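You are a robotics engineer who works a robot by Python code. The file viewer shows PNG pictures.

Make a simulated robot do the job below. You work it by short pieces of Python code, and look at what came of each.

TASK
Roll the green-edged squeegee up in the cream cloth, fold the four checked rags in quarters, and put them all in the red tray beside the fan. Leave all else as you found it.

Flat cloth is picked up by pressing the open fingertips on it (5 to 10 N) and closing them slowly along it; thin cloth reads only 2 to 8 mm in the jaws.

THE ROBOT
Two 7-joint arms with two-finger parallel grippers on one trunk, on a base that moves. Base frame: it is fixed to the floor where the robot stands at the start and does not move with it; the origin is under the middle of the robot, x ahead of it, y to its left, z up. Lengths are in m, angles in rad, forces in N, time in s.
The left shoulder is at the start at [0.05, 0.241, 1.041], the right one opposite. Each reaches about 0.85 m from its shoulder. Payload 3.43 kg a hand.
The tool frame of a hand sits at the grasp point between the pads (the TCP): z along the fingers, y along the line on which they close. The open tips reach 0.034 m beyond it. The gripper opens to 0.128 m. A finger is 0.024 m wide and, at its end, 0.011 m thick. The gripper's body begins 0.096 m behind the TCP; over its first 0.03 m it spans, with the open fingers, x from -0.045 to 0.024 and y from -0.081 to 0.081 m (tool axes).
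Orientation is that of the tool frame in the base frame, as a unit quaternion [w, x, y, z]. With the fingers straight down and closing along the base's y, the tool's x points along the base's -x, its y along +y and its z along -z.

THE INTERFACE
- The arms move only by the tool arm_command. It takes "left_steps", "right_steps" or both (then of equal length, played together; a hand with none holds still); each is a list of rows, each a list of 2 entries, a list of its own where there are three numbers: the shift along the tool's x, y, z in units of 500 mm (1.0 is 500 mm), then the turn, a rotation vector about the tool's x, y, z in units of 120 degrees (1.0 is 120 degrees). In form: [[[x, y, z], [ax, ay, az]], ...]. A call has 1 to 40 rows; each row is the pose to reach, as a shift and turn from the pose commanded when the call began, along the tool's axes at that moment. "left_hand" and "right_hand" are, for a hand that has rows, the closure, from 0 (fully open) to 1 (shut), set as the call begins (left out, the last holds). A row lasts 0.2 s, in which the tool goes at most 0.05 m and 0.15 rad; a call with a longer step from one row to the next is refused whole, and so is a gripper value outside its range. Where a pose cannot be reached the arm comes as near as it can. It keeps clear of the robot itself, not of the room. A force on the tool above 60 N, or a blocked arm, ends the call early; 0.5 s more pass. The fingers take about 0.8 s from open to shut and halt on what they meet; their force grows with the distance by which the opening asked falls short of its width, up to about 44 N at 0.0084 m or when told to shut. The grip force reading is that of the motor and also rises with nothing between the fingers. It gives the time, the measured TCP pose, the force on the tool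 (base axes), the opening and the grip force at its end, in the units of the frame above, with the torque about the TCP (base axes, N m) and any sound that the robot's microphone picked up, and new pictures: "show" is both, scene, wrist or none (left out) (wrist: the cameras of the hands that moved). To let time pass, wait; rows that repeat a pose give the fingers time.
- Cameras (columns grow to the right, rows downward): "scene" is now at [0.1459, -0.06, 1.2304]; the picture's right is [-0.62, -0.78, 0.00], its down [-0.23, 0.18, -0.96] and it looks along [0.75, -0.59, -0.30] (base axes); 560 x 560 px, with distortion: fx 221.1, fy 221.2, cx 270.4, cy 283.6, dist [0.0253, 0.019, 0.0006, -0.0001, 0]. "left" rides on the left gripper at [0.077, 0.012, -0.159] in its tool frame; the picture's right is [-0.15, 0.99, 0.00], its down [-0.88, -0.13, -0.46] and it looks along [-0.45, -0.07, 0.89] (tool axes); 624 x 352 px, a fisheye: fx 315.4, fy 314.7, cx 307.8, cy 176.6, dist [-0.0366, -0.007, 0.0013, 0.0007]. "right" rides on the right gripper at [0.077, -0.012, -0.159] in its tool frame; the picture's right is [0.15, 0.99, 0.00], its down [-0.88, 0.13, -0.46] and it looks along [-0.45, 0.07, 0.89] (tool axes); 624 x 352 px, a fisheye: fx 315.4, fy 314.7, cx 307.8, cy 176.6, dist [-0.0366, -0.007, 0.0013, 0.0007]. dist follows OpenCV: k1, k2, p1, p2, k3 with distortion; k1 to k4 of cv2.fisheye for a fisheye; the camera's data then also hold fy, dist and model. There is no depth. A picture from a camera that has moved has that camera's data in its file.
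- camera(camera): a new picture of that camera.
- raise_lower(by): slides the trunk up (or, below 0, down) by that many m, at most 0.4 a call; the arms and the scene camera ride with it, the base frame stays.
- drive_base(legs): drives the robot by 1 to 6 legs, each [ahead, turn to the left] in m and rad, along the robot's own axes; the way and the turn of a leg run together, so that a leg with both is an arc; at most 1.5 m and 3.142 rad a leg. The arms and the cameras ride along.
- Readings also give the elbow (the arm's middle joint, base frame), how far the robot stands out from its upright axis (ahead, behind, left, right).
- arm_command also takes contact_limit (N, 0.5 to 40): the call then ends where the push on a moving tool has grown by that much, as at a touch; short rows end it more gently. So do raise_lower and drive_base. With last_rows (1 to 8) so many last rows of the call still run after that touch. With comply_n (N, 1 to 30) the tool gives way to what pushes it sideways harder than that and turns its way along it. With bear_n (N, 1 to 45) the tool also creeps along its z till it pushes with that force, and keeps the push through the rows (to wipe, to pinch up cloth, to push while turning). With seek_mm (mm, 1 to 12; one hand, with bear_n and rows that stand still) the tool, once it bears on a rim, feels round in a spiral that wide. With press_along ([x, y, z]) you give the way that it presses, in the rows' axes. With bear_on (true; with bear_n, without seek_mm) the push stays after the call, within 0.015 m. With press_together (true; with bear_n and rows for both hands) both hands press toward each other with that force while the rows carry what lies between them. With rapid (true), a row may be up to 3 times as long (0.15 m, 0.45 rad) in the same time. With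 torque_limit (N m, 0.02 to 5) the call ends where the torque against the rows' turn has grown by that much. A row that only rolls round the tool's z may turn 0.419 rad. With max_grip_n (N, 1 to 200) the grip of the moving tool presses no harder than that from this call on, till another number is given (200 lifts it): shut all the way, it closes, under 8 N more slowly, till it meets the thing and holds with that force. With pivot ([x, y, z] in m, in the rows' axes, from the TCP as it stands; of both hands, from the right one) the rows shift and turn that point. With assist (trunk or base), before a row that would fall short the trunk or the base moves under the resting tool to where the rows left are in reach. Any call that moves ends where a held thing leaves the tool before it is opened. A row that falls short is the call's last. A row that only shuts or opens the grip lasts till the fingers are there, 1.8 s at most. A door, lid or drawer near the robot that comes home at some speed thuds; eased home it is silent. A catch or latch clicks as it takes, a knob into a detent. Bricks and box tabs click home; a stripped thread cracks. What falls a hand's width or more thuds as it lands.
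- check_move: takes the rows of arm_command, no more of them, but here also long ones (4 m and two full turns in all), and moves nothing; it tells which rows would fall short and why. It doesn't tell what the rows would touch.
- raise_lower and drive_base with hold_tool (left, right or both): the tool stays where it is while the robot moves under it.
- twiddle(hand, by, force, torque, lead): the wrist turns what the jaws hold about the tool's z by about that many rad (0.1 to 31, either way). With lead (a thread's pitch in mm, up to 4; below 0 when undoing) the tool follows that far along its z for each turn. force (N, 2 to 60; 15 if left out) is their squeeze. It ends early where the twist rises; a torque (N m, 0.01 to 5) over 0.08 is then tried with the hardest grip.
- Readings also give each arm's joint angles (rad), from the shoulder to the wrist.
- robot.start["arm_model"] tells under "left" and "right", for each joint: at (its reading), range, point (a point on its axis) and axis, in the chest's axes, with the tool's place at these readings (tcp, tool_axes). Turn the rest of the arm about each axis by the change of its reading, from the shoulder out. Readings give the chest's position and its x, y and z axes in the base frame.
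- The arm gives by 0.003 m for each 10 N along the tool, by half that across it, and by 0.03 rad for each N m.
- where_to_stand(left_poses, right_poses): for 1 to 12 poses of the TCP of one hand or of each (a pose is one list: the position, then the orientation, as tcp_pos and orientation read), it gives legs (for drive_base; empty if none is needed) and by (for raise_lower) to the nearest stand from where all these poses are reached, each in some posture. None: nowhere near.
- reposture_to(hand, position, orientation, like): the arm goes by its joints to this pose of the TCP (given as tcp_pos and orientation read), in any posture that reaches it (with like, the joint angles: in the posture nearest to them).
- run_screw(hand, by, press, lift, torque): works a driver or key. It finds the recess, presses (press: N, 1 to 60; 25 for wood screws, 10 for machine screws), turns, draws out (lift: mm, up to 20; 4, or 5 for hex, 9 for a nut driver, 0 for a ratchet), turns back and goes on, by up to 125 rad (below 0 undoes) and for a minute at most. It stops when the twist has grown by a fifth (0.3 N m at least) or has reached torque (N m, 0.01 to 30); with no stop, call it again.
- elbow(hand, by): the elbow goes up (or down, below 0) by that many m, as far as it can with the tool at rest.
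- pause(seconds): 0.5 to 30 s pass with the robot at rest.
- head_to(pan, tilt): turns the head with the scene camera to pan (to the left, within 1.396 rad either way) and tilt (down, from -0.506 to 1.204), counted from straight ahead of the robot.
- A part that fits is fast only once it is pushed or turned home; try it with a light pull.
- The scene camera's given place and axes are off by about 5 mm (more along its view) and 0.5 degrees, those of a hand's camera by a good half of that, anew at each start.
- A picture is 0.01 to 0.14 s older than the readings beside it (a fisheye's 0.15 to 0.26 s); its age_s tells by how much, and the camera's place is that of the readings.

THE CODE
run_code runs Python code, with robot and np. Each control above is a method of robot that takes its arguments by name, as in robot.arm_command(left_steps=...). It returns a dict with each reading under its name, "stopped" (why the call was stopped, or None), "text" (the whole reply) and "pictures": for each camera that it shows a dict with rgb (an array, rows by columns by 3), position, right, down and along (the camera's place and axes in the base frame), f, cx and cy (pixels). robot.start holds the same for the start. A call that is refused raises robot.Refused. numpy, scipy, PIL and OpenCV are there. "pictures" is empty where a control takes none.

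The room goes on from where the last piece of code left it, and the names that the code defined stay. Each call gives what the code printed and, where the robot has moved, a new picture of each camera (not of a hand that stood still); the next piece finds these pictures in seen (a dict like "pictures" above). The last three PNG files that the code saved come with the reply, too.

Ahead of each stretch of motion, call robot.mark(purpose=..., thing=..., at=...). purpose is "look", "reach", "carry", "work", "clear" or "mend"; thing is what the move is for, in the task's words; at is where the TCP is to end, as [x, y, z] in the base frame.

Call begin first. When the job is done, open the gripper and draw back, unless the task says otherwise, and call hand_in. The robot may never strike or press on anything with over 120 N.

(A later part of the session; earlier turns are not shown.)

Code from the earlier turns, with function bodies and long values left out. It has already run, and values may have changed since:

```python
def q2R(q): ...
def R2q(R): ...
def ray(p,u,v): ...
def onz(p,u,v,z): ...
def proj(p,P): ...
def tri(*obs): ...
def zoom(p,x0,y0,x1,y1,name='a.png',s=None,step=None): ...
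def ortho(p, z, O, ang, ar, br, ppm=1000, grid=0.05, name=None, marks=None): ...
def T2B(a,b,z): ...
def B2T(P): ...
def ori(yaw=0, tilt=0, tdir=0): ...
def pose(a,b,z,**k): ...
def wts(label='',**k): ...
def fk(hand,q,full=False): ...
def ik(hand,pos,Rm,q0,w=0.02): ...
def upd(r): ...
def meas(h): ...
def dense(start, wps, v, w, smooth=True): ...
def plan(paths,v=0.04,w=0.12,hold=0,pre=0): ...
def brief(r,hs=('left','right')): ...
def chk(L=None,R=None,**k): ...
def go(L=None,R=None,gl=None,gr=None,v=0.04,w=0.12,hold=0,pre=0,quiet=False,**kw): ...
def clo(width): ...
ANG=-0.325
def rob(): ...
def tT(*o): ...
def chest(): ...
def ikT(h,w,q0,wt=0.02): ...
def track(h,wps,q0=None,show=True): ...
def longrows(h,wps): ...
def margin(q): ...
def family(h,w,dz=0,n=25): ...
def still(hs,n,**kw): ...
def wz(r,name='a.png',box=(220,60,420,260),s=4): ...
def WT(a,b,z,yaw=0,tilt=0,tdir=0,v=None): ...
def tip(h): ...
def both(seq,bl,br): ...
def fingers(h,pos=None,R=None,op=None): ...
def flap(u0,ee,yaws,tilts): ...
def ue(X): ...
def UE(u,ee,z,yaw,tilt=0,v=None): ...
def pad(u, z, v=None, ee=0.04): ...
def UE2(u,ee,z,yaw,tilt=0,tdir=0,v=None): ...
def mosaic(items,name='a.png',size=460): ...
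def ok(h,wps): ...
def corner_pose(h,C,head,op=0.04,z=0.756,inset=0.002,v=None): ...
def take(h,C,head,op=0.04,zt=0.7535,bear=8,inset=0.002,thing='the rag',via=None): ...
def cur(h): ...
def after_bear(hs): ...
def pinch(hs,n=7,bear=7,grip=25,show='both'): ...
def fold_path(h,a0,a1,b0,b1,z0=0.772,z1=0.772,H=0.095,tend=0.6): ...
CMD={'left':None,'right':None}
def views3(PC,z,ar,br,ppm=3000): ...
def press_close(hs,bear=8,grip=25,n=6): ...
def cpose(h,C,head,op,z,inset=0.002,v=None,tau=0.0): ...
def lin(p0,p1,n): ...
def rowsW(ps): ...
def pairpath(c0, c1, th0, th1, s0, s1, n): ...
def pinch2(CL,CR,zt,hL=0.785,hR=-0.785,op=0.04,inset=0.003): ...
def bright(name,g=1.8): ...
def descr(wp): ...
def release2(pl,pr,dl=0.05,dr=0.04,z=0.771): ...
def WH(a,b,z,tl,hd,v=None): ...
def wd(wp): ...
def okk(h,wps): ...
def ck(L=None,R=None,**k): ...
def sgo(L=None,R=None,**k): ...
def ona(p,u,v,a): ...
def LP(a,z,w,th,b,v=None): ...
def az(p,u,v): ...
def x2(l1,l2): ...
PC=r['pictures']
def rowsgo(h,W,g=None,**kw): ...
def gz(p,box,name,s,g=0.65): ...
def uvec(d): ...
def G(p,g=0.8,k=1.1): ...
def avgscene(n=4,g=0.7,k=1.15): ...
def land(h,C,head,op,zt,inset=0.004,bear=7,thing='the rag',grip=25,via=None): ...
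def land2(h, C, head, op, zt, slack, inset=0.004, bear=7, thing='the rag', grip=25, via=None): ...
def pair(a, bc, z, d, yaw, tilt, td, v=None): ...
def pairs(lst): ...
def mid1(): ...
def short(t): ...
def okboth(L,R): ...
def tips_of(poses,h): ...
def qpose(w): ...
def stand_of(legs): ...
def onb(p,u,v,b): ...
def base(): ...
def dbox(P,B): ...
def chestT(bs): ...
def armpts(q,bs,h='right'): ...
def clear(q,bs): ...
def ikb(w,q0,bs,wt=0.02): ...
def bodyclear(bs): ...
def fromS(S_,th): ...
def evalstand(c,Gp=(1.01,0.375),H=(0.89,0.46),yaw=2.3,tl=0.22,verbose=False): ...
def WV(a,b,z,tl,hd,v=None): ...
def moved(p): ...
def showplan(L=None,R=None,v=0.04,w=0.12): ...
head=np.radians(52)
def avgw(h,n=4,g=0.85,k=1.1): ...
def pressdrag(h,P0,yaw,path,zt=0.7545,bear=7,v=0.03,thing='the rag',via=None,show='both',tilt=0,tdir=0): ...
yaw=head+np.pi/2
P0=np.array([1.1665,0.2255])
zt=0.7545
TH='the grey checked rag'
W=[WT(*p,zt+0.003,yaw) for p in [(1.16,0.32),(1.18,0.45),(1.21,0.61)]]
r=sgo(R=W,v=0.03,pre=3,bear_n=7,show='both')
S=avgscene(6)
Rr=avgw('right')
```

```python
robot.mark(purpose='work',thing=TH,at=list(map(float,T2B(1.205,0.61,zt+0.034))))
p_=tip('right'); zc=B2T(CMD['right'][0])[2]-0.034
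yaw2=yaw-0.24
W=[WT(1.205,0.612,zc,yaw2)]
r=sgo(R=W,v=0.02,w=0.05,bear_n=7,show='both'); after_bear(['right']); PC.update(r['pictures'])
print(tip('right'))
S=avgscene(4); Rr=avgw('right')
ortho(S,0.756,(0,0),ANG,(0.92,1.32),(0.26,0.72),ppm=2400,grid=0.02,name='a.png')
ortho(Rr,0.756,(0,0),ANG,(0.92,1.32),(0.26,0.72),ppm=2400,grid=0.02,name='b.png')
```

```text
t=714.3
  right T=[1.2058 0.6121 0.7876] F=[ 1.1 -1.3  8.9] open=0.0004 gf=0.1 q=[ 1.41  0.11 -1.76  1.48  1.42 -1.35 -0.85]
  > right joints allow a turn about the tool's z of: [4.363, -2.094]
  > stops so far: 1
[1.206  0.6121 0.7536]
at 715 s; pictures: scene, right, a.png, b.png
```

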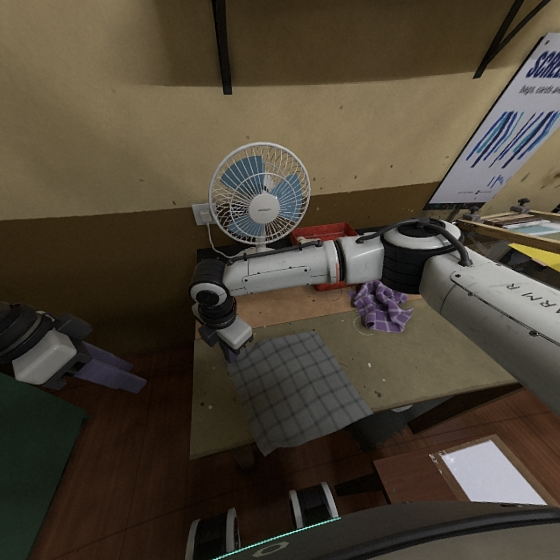

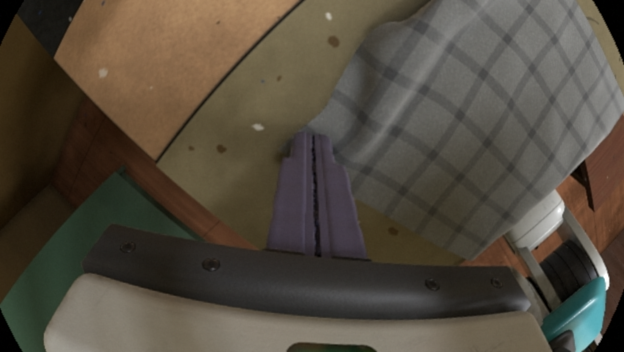

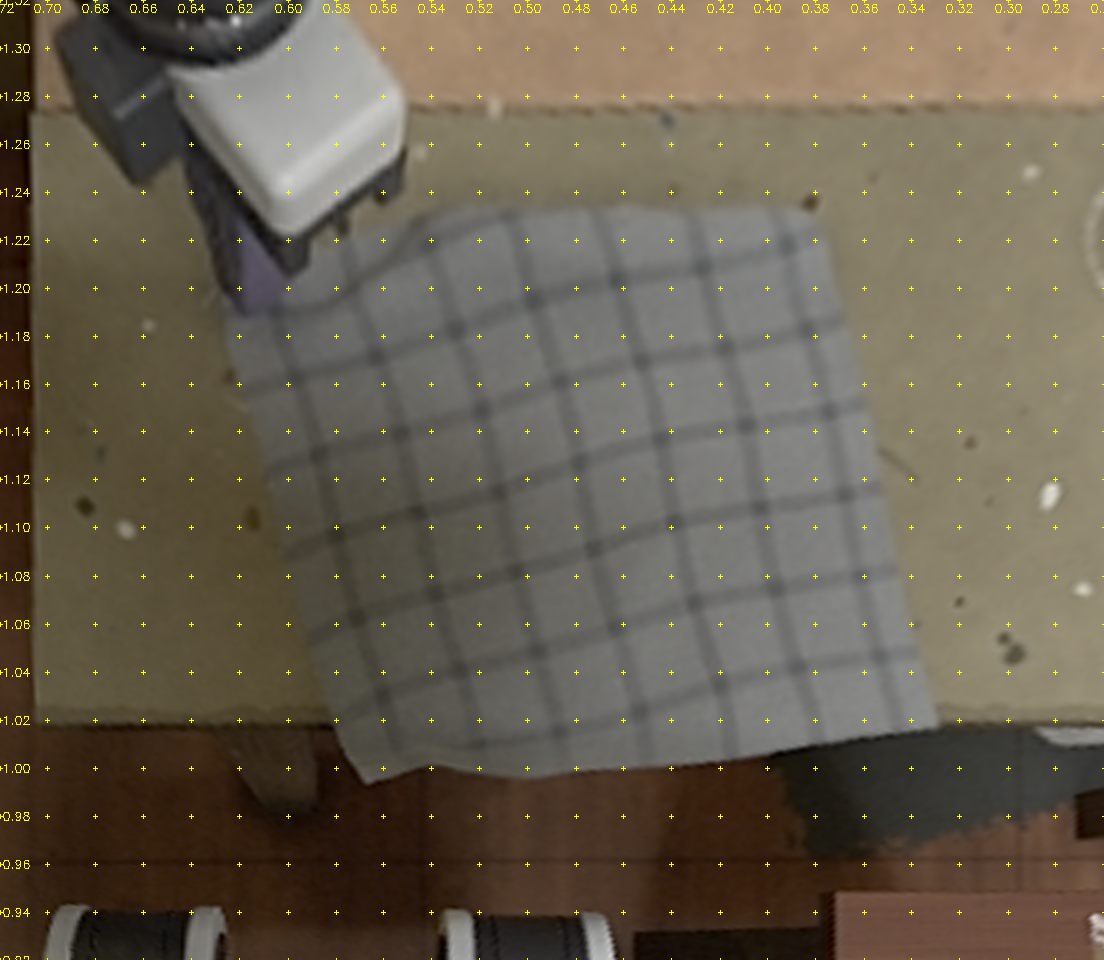

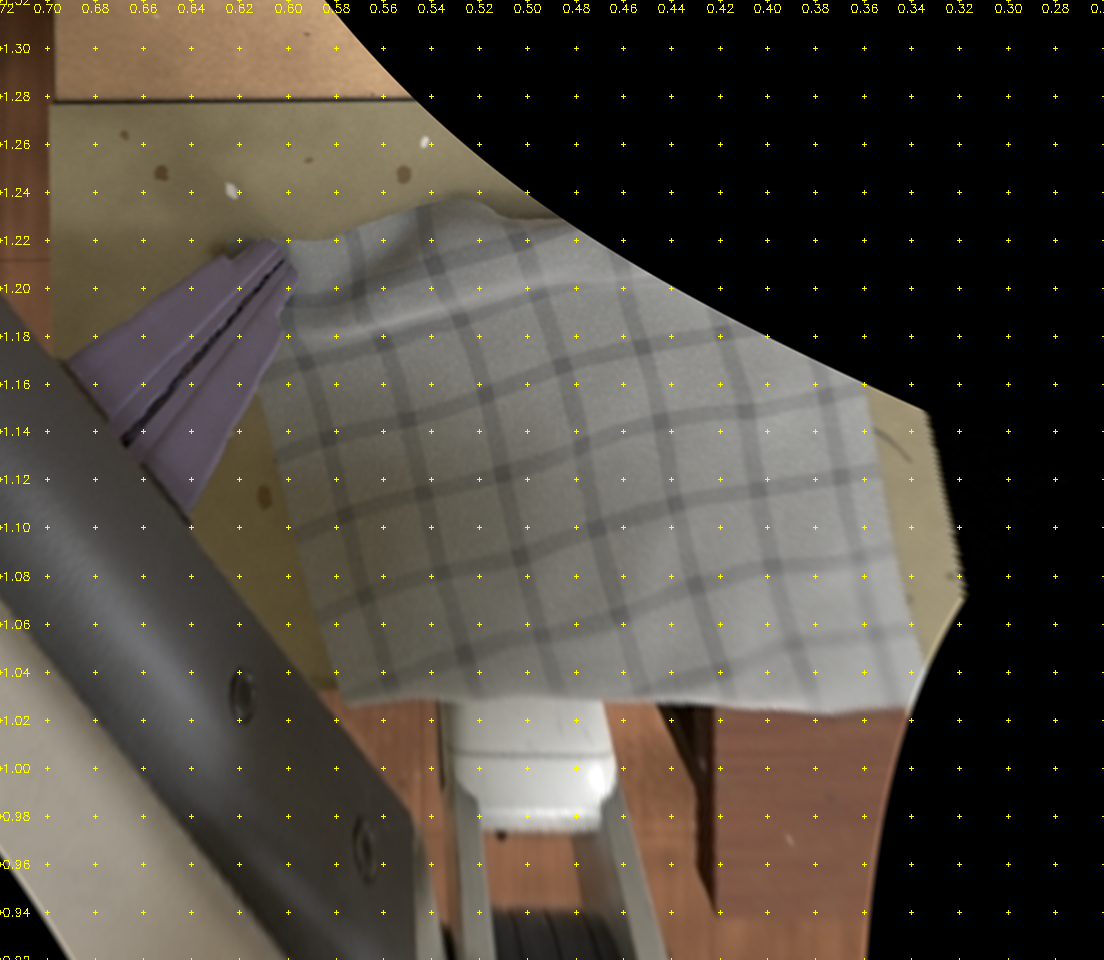

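```python
Lq=avgw('left',4,0.6,1.2)
zoom(Lq,100,100,260,270,'a.png',6)
zoom(S,230,400,400,480,'b.png',8)
zoom(S,0,300,220,560,'c.png',4)
```

```text
at 715 s; pictures: a.png, b.png, c.png
```

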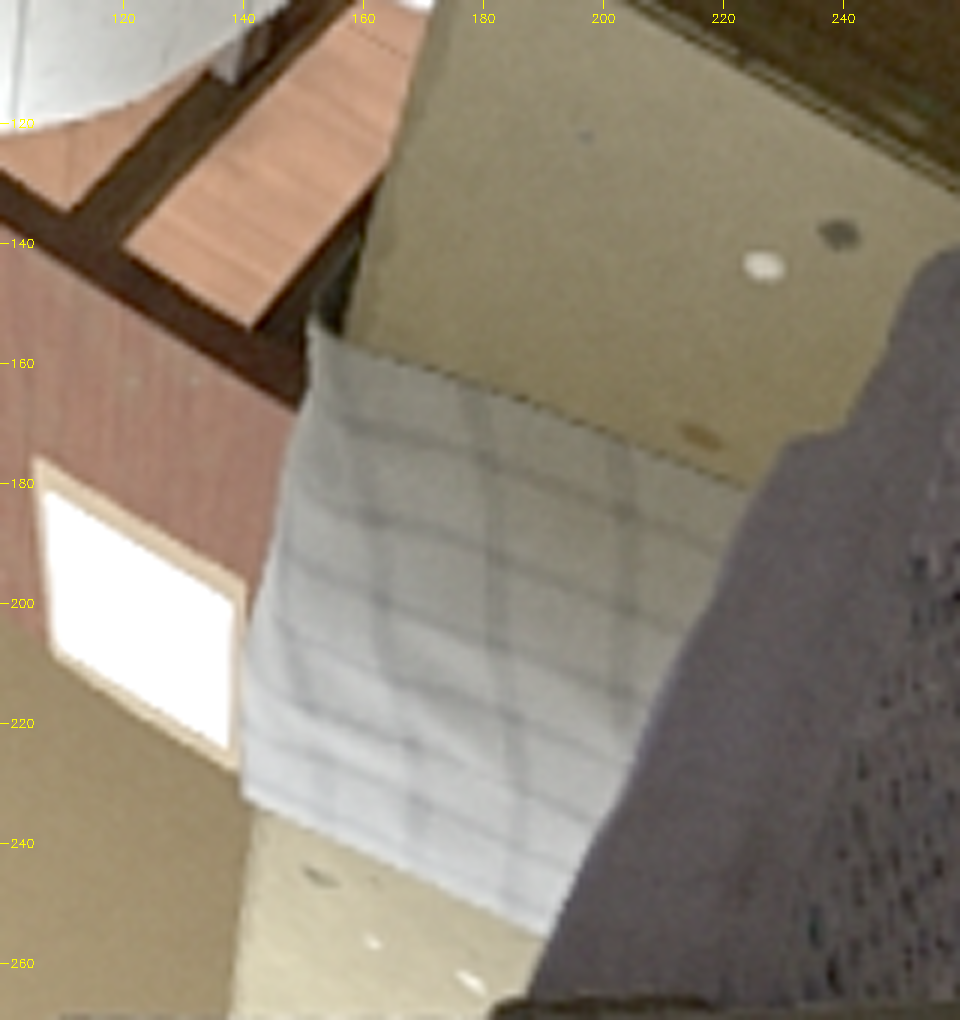

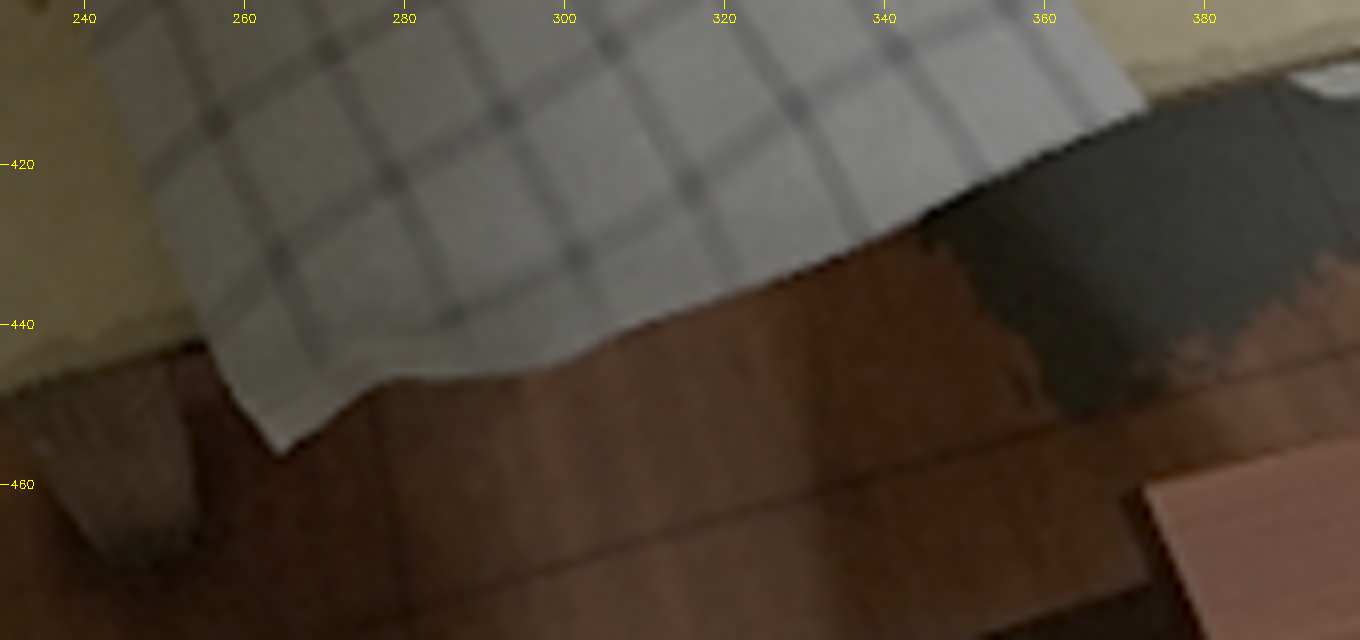

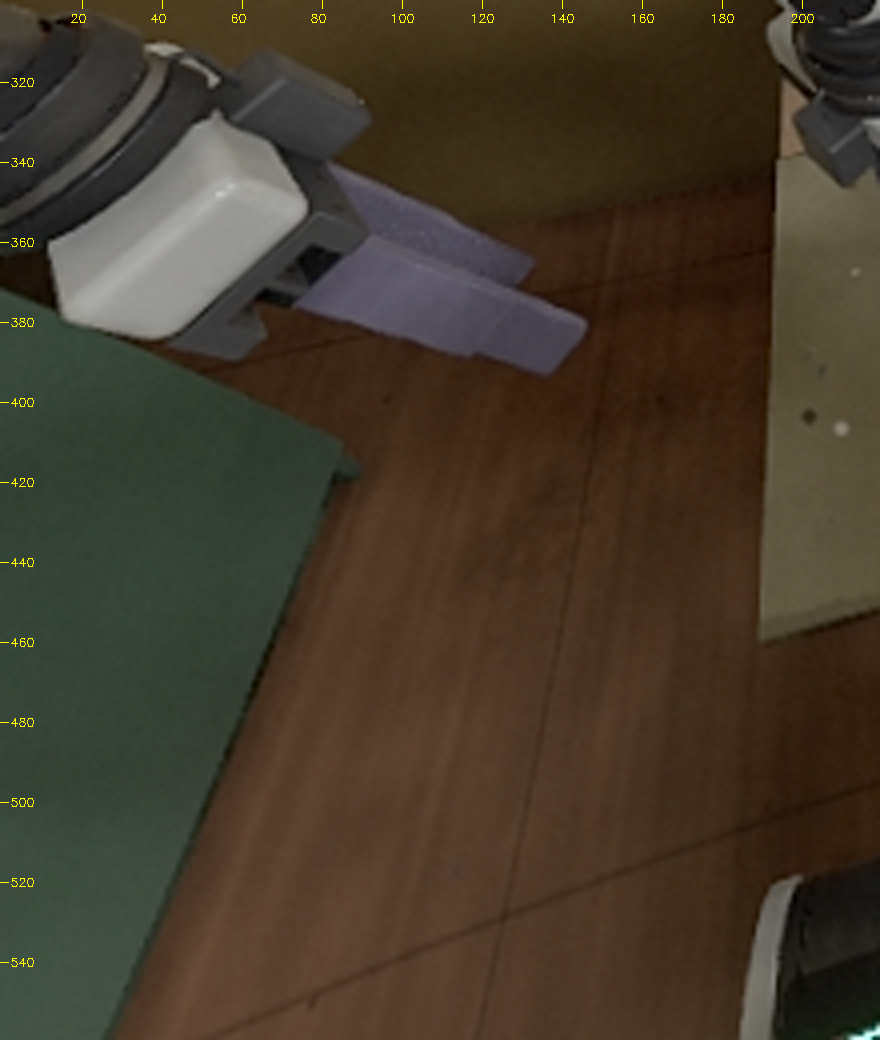

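```python
print('NL',tT((S,264.5,456),(Lq,151,152)))
print('NR',tT((S,373,412.5),(Lq,140,232)))
print('cab foot',np.round(B2T(onz(S,90,418,0.0)),3),np.round(B2T(onz(S,25,558,0.0)),3))
def WHL(a,b,z,tl,hd,v=None): return WT(a,b,z,-np.pi/2+hd,tl,hd,v=v)
for hd in (-0.5,-0.785,-1.0):
    W=[WT(1.06,0.76,0.84,-1.7,0.7,-1.3),WHL(0.985,0.68,0.80,1.2,hd),WHL(0.975,0.61,0.75,1.42,hd),WHL(1.012,0.565,0.755,1.42,hd)]
    print(hd,ck(L=W)[:400])
```

```text
NL (array([1.0048, 0.5637, 0.738 ]), [0.0097, 0.0097])
NR (array([1.0223, 0.3246, 0.7505]), [0.0038, 0.0038])
cab foot [1.427 1.383 0.   ] [1.034 1.417 0.   ]
-0.5 left hand would fall short: row 9, 10, 11, 12, 13, 14, 15, 16, 17, 18, 19, 20, 21, 22 (row 9: joint 4 at its end (1 is at the shoulder); short by 0.008 m and 0.052 rad; no clear posture reaches the last pose from here; it does with the base -0.2 m ahead and 0.0 to the left; with assist the robot looks for a place from which the rows are in reach)
-0.785 left hand would fall short: row 9, 10, 11, 12, 13, 14, 15, 16, 17, 18, 19, 20, 21, 22 (row 9: joint 4 at its end (1 is at the shoulder); short by 0.007 m and 0.052 rad; no clear posture reaches the last pose from here; it does with the base -0.1 m ahead and 0.0 to the left; it does with the tool turned by [-0.035, 0.07, -0.524] rad about the base axes; with assist the robot looks for a place from 
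-1.0 left hand would fall short: row 10, 11, 12, 13, 14, 15, 16, 17, 18, 19, 20, 21, 22, 23 (row 10: joint 4 at its end (1 is at the shoulder); short by 0.014 m and 0.122 rad; no clear posture reaches the last pose from here; it does with the base -0.1 m ahead and 0.0 to the left; it does with the tool turned by [-0.192, -0.017, -0.175] rad about the base axes; with assist the robot looks for a place f
at 715 s; pictures: scene
```

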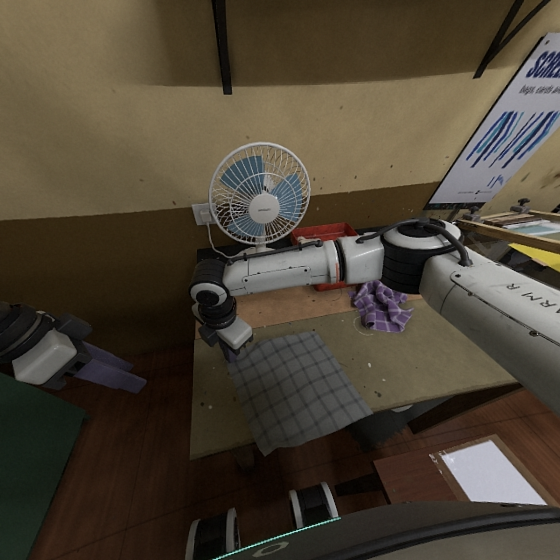

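```python
robot.mark(purpose='work',thing=TH,at=list(map(float,T2B(1.243,0.625,zt+0.034))))
zc=B2T(CMD['right'][0])[2]-0.034
r=sgo(R=[WT(1.243,0.628,zc,yaw-0.05)],v=0.015,w=0.08,bear_n=7,quiet=True); after_bear(['right'])
robot.mark(purpose='reach',thing=TH,at=list(map(float,T2B(1.16,0.41,0.85))))
W=[WT(1.243,0.626,0.775,yaw-0.08,v=0.015),WT(1.21,0.53,0.815,2.1),WT(1.165,0.405,0.815,1.78,v=0.03)]
r=sgo(R=W,gr=clo(0.05),pre=0,hold=1,max_grip_n=200,show='both'); PC.update(r['pictures'])
S=avgscene(4); Rr=avgw('right')
ortho(S,0.755,(0,0),ANG,(0.98,1.34),(0.28,0.72),ppm=2600,grid=0.02,name='a.png')
ortho(Rr,0.755,(0,0),ANG,(0.98,1.34),(0.28,0.72),ppm=2600,grid=0.02,name='b.png')
```

```text
t=718.9
  right T=[1.1669 0.4036 0.8468] F=[-0.3  0.8 -0.8] open=0.0497 gf=0.0 q=[ 1.52  0.82 -1.72  2.05  1.45 -1.42 -0.55]
  > right joints allow a turn about the tool's z of: [3.491, -2.443]
  > stops so far: 1
at 719 s; pictures: scene, right, a.png, b.png
```

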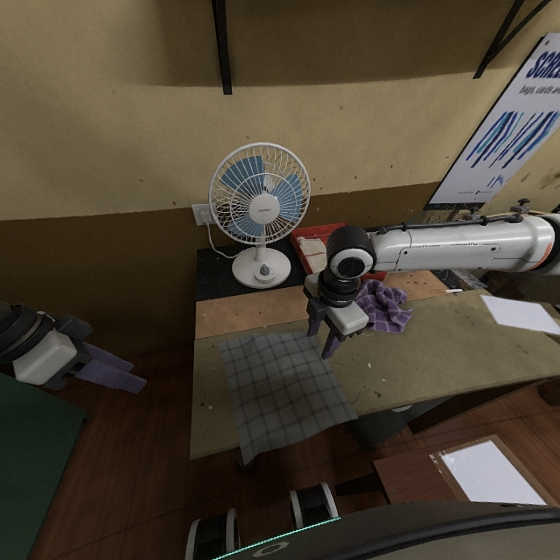

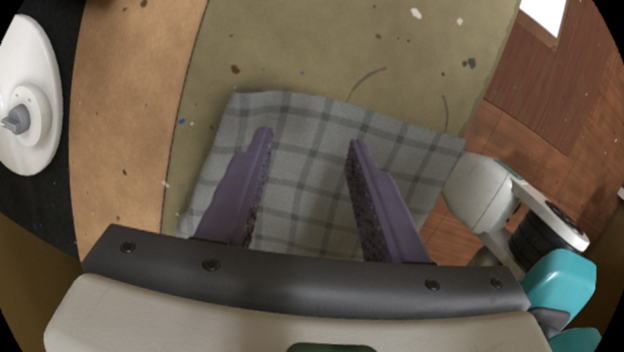

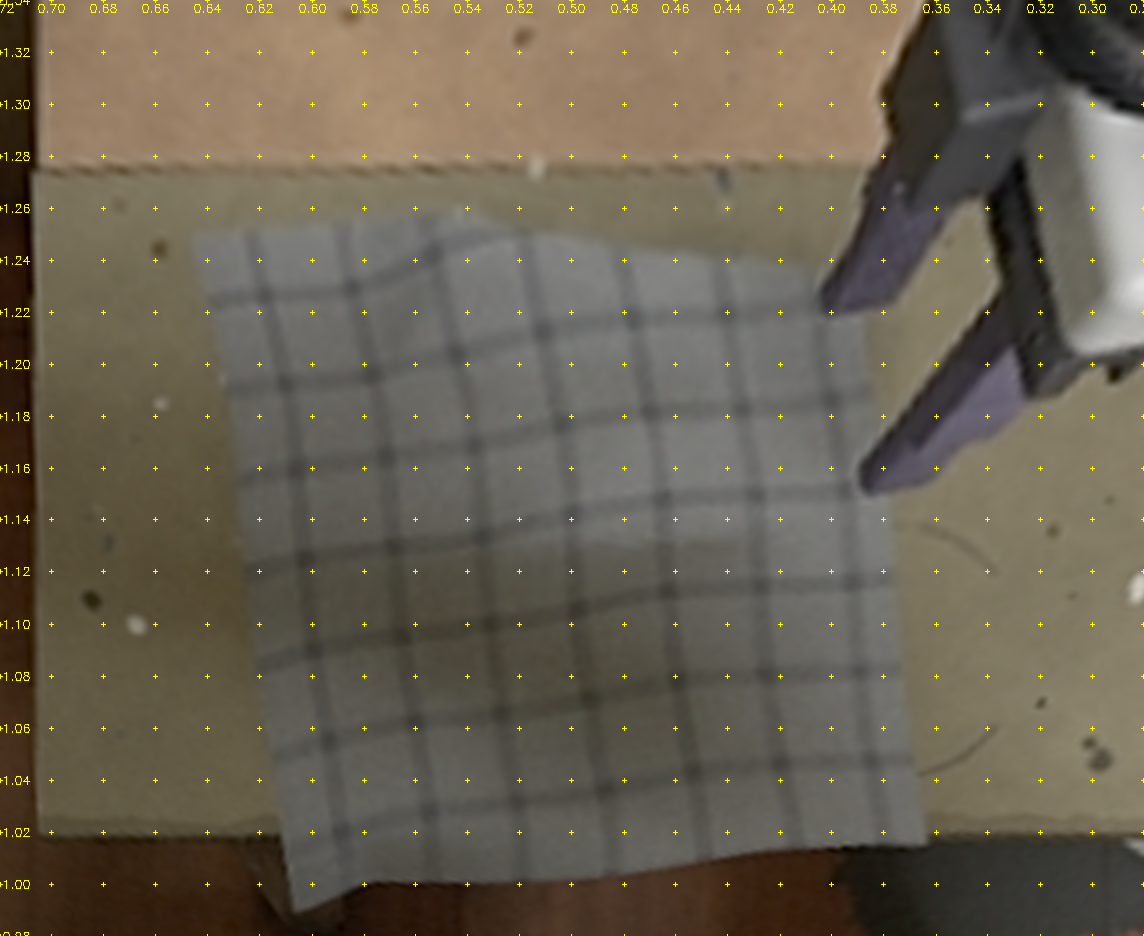

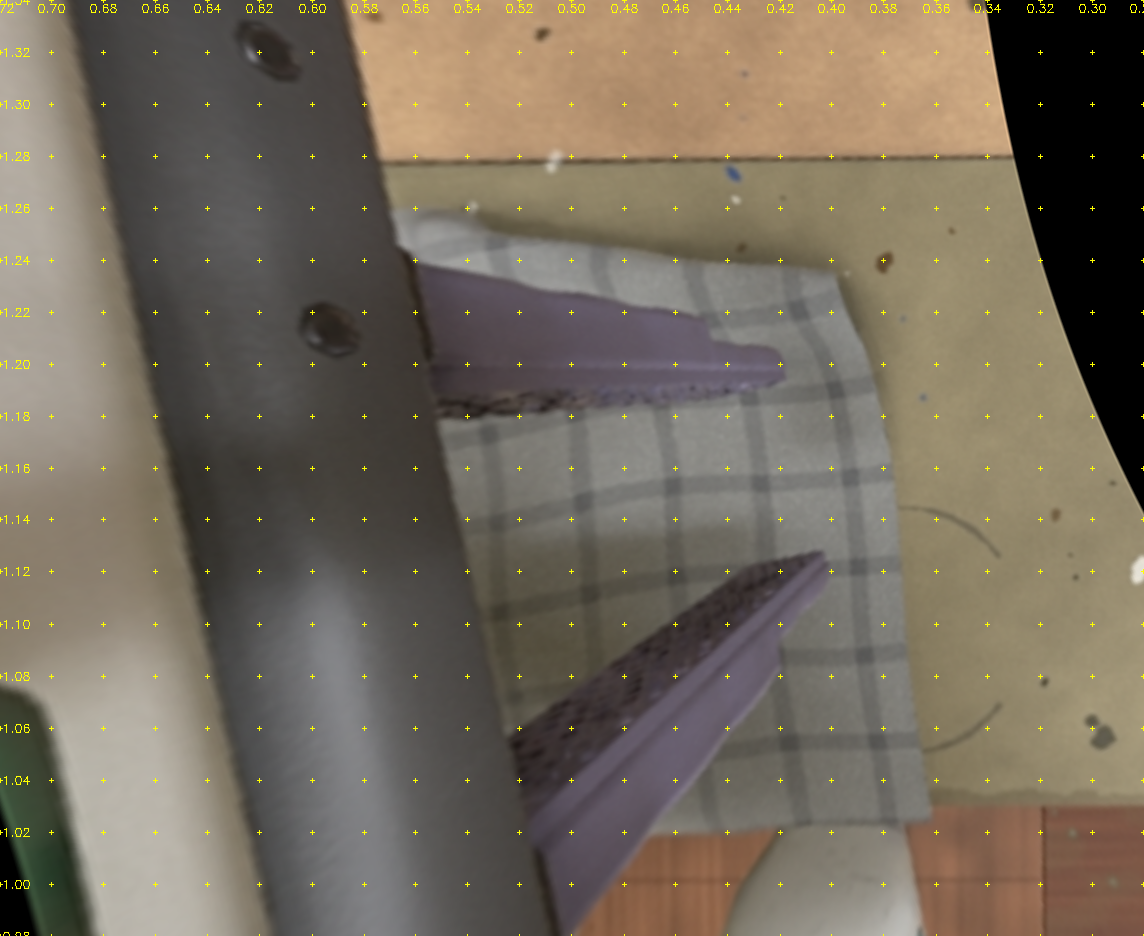

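```python
PR=np.array([1.1545,0.417]); PL=np.array([1.133,0.582]); yR=1.571+0.10; yL=-1.571+0.13
R=[WT(*PR,0.79,yR,v=0.02)]
L=[WT(1.145,0.68,0.83,-1.2,0.15,-1.6),WT(*PL,0.79,yL,v=0.025)]
print(ck(L,R)[:400])
print(ck(L+[WT(*PL,0.757,yL)],R+[WT(*PR,0.757,yR)])[:400])
robot.mark(purpose='reach',thing=TH,at=list(map(float,T2B(*PL,0.824))))
r=sgo(L=L,R=R,gl=clo(0.046),gr=clo(0.046),hold=1,max_grip_n=200,show='both'); PC.update(r['pictures'])
Lq=avgw('left',3,0.7,1.15); Rr=avgw('right',3)
ortho(Lq,0.755,(0,0),ANG,(1.0,1.29),(0.48,0.68),ppm=3600,grid=0.02,name='a.png',marks=[PL])
ortho(Rr,0.755,(0,0),ANG,(1.0,1.29),(0.32,0.52),ppm=3600,grid=0.02,name='b.png',marks=[PR])
print(tip('left'),tip('right'))
```

```text
every row is in reach
every row is in reach
t=721.1
  left T=[1.1324 0.5817 0.8255] F=[ 0.6  0.9 -1.7] open=0.0460 gf=0.1 q=[ 1.55  0.21 -1.82  1.84  1.48 -1.35  0.21]
  right T=[1.1567 0.4161 0.8217] F=[-0.4 -0.8 -1.5] open=0.0458 gf=0.1 q=[ 1.46  0.78 -1.75  2.06  1.38 -1.39 -0.39]
  > left joints allow a turn about the tool's z of: [3.142, -2.793]
  > right joints allow a turn about the tool's z of: [3.491, -2.618]
  > stops so far: 1
[1.1324 0.5821 0.7915] [1.1567 0.416  0.7877]
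at 721 s; pictures: scene, right, left, a.png, b.png
```

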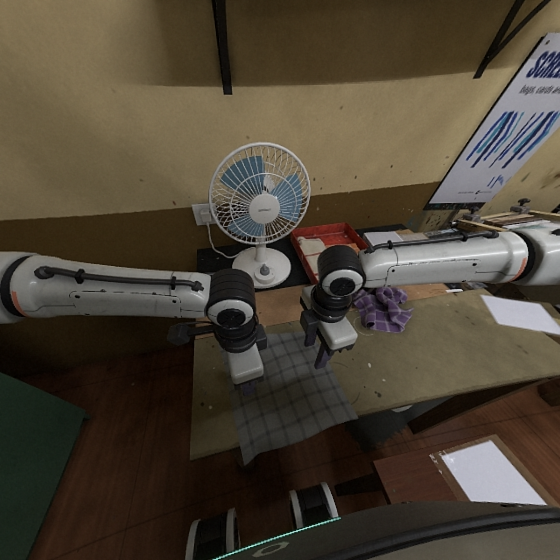

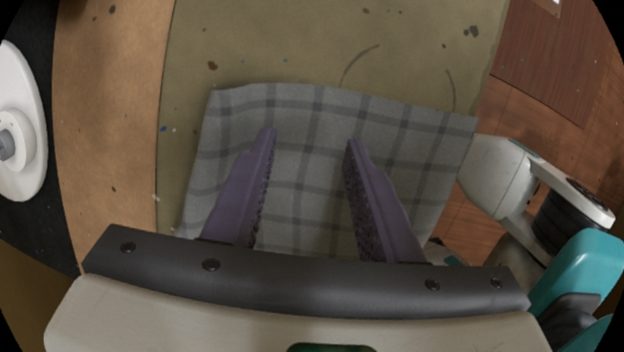

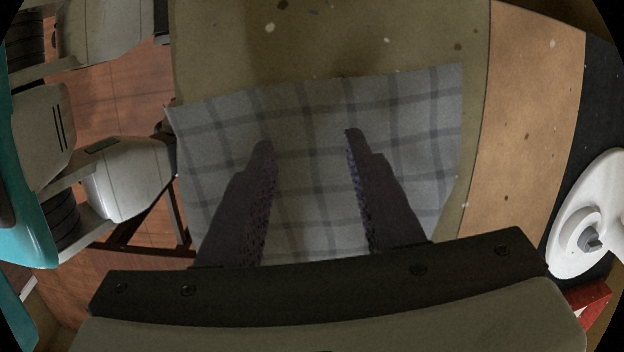

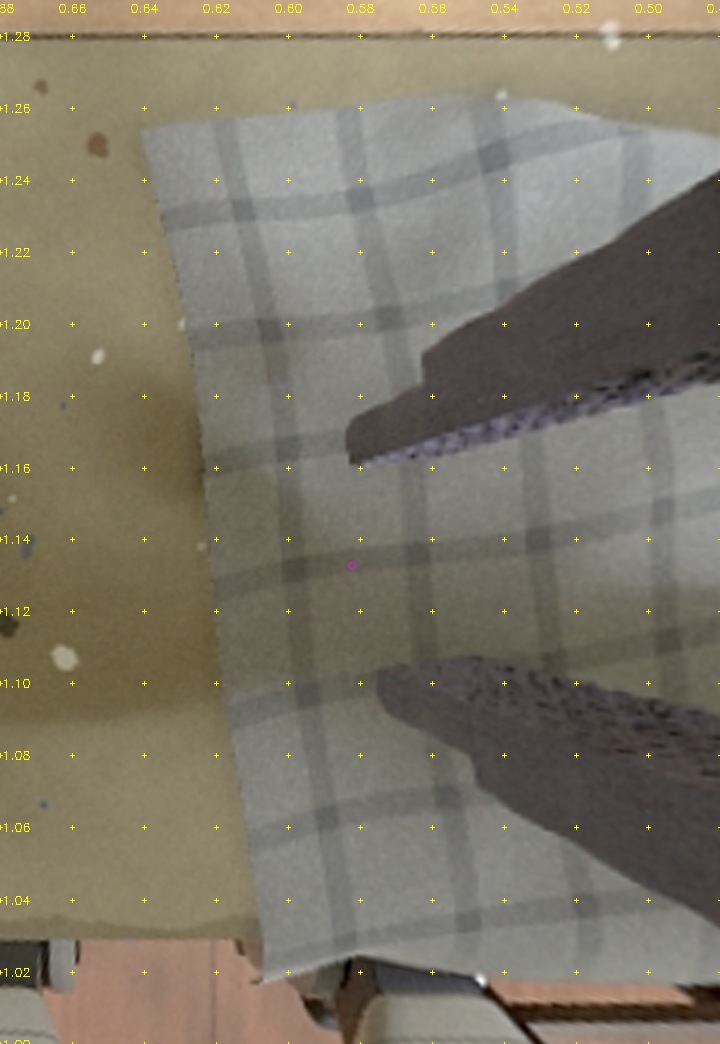

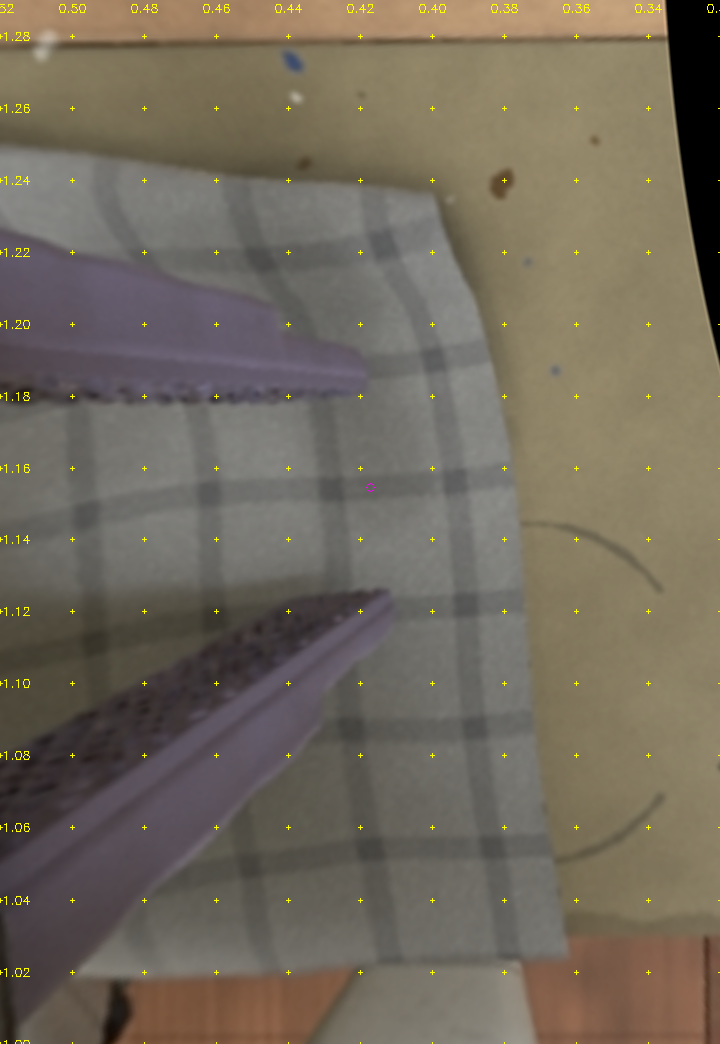

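```python
PL=np.array([1.1325,0.582]); PR=np.array([1.1535,0.417]); zt=0.7545
eL=np.array([0.0006,0,-0.0015]); eR=np.array([-0.0022,0.001,0.0023])
robot.mark(purpose='reach',thing=TH,at=list(map(float,T2B(*PL,zt+0.034))))
r=sgo(L=[WT(*(PL+eL[:2]),zt+0.003+eL[2],yL,v=0.013)],R=[WT(*(PR+eR[:2]),zt+0.003+eR[2],yR,v=0.013)],quiet=True)
print(tip('left'),tip('right'))
robot.mark(purpose='work',thing=TH,at=list(map(float,T2B(*PL,zt+0.034))))
r=pinch(['left','right'],n=4,bear=7,grip=25); PC.update(r['pictures'])
wz(r['pictures'],box=(190,40,430,260),s=3)
```

```text
[1.1323 0.5824 0.7579] [1.1527 0.4174 0.7574]
t=723.1
  left T=[1.1324 0.5824 0.7878] F=[0.1 1.5 7.1] open=0.0460 gf=0.1 q=[ 1.48  0.2  -1.87  1.8   1.4  -1.3   0.21]
  right T=[1.1536 0.4172 0.7874] F=[-1.9  0.8  8.7] open=0.0458 gf=0.8 q=[ 1.39  0.76 -1.78  2.02  1.3  -1.33 -0.38]
  > left joints allow a turn about the tool's z of: [3.142, -3.142]
  > right joints allow a turn about the tool's z of: [3.491, -2.618]
  > stops so far: 1
t=726.5
  left T=[1.1328 0.582  0.7878] F=[1.8 1.1 6.7] open=0.0022 gf=27.4 q=[ 1.47  0.2  -1.86  1.8   1.4  -1.3   0.2 ]
  right T=[1.1539 0.4174 0.7874] F=[-4.  -0.8  7.7] open=0.0022 gf=27.1 q=[ 1.39  0.76 -1.78  2.02  1.3  -1.33 -0.38]
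  > left joints allow a turn about the tool's z of: [3.142, -3.142]
  > right joints allow a turn about the tool's z of: [3.491, -2.618]
  > stops so far: 1
left tip [1.1327 0.582  0.7538]
right tip [1.154  0.4174 0.7534]
at 727 s; pictures: scene, right, left, a.png
```

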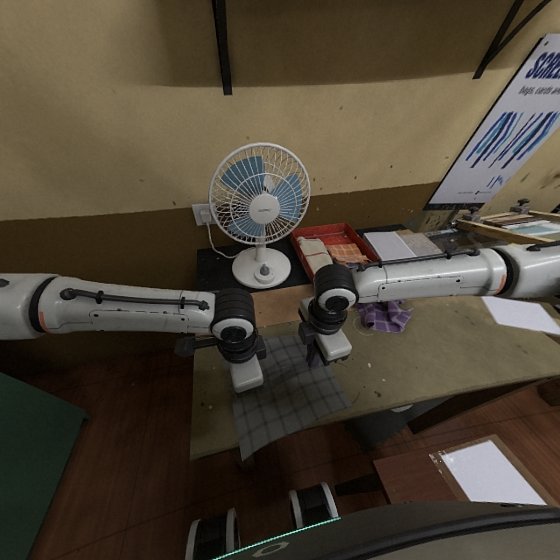

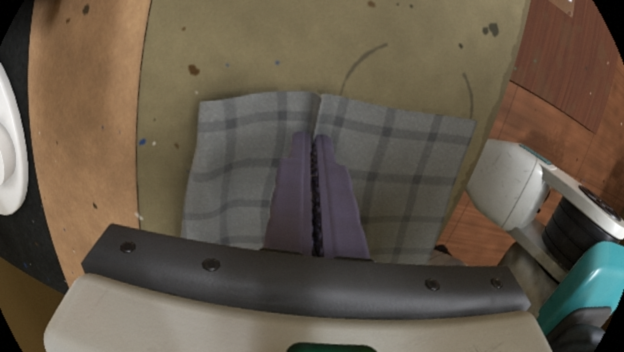

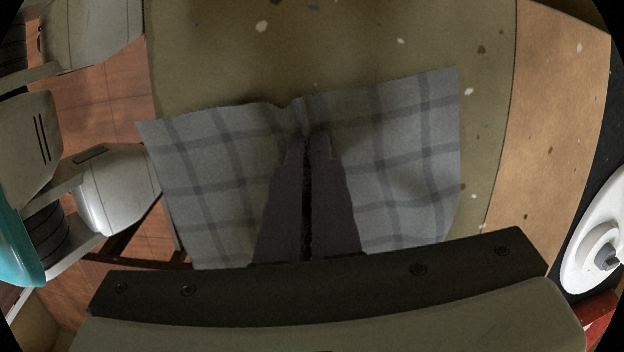

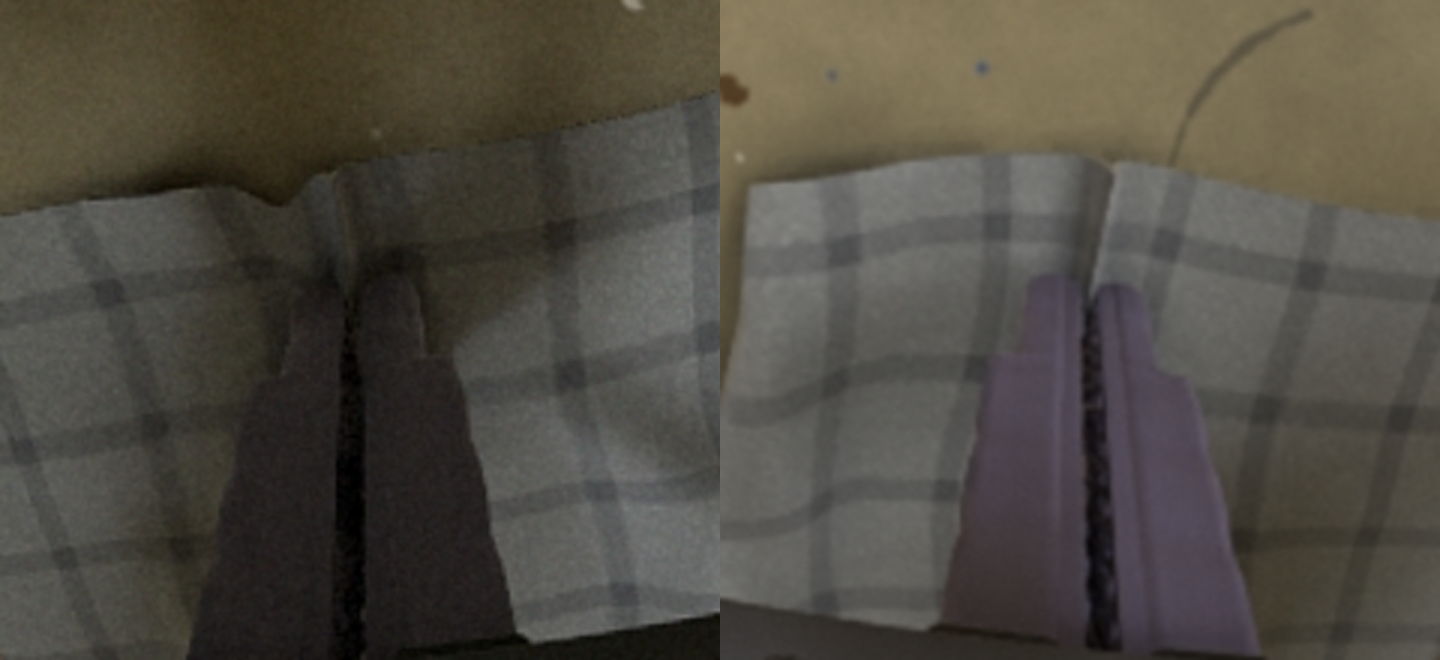

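```python
D=0.1655
L0=[WT(1.131,0.582,0.775,yL,v=0.015)]; R0=[WT(1.152,0.4178,0.775,yR,v=0.015)]
L1,R1=pairs([(1.115,0.50,0.825,D,1.571,0.05,3.14,0.025),(1.06,0.50,0.875,D,1.571,0.22,3.05,0.025),(0.995,0.50,0.885,D,1.571,0.4,3.0,0.025)])
L=L0+L1; R=R0+R1
print(ck(L,R)[:500])
robot.mark(purpose='work',thing=TH,at=list(map(float,T2B(1.0,0.42,0.915))))
r=sgo(L=L,R=R,hold=1,show='both'); PC.update(r['pictures'])
S=avgscene(3); Lq=avgw('left',3,0.7,1.15); Rr=avgw('right',3)
zoom(S,200,330,420,520,'a.png',6)
wz({'left':Lq,'right':Rr},'b.png',box=(190,10,430,260),s=3)
```

```text
every row is in reach
t=729.2
  left T=[1.0069 0.5845 0.9162] F=[ 2.2  0.4 -0.6] open=0.0022 gf=26.6 q=[ 1.56  0.29 -1.6   2.04  1.93 -1.43  0.15]
  right T=[1.0071 0.4138 0.9155] F=[-0.2 -0.3 -1.4] open=0.0022 gf=27.2 q=[ 1.54  0.93 -1.58  2.33  1.93 -1.57 -0.18]
  > left joints allow a turn about the tool's z of: [3.142, -3.491]
  > right joints allow a turn about the tool's z of: [3.491, -2.793]
  > stops so far: 1
at 731 s; pictures: scene, right, left, a.png, b.png
```

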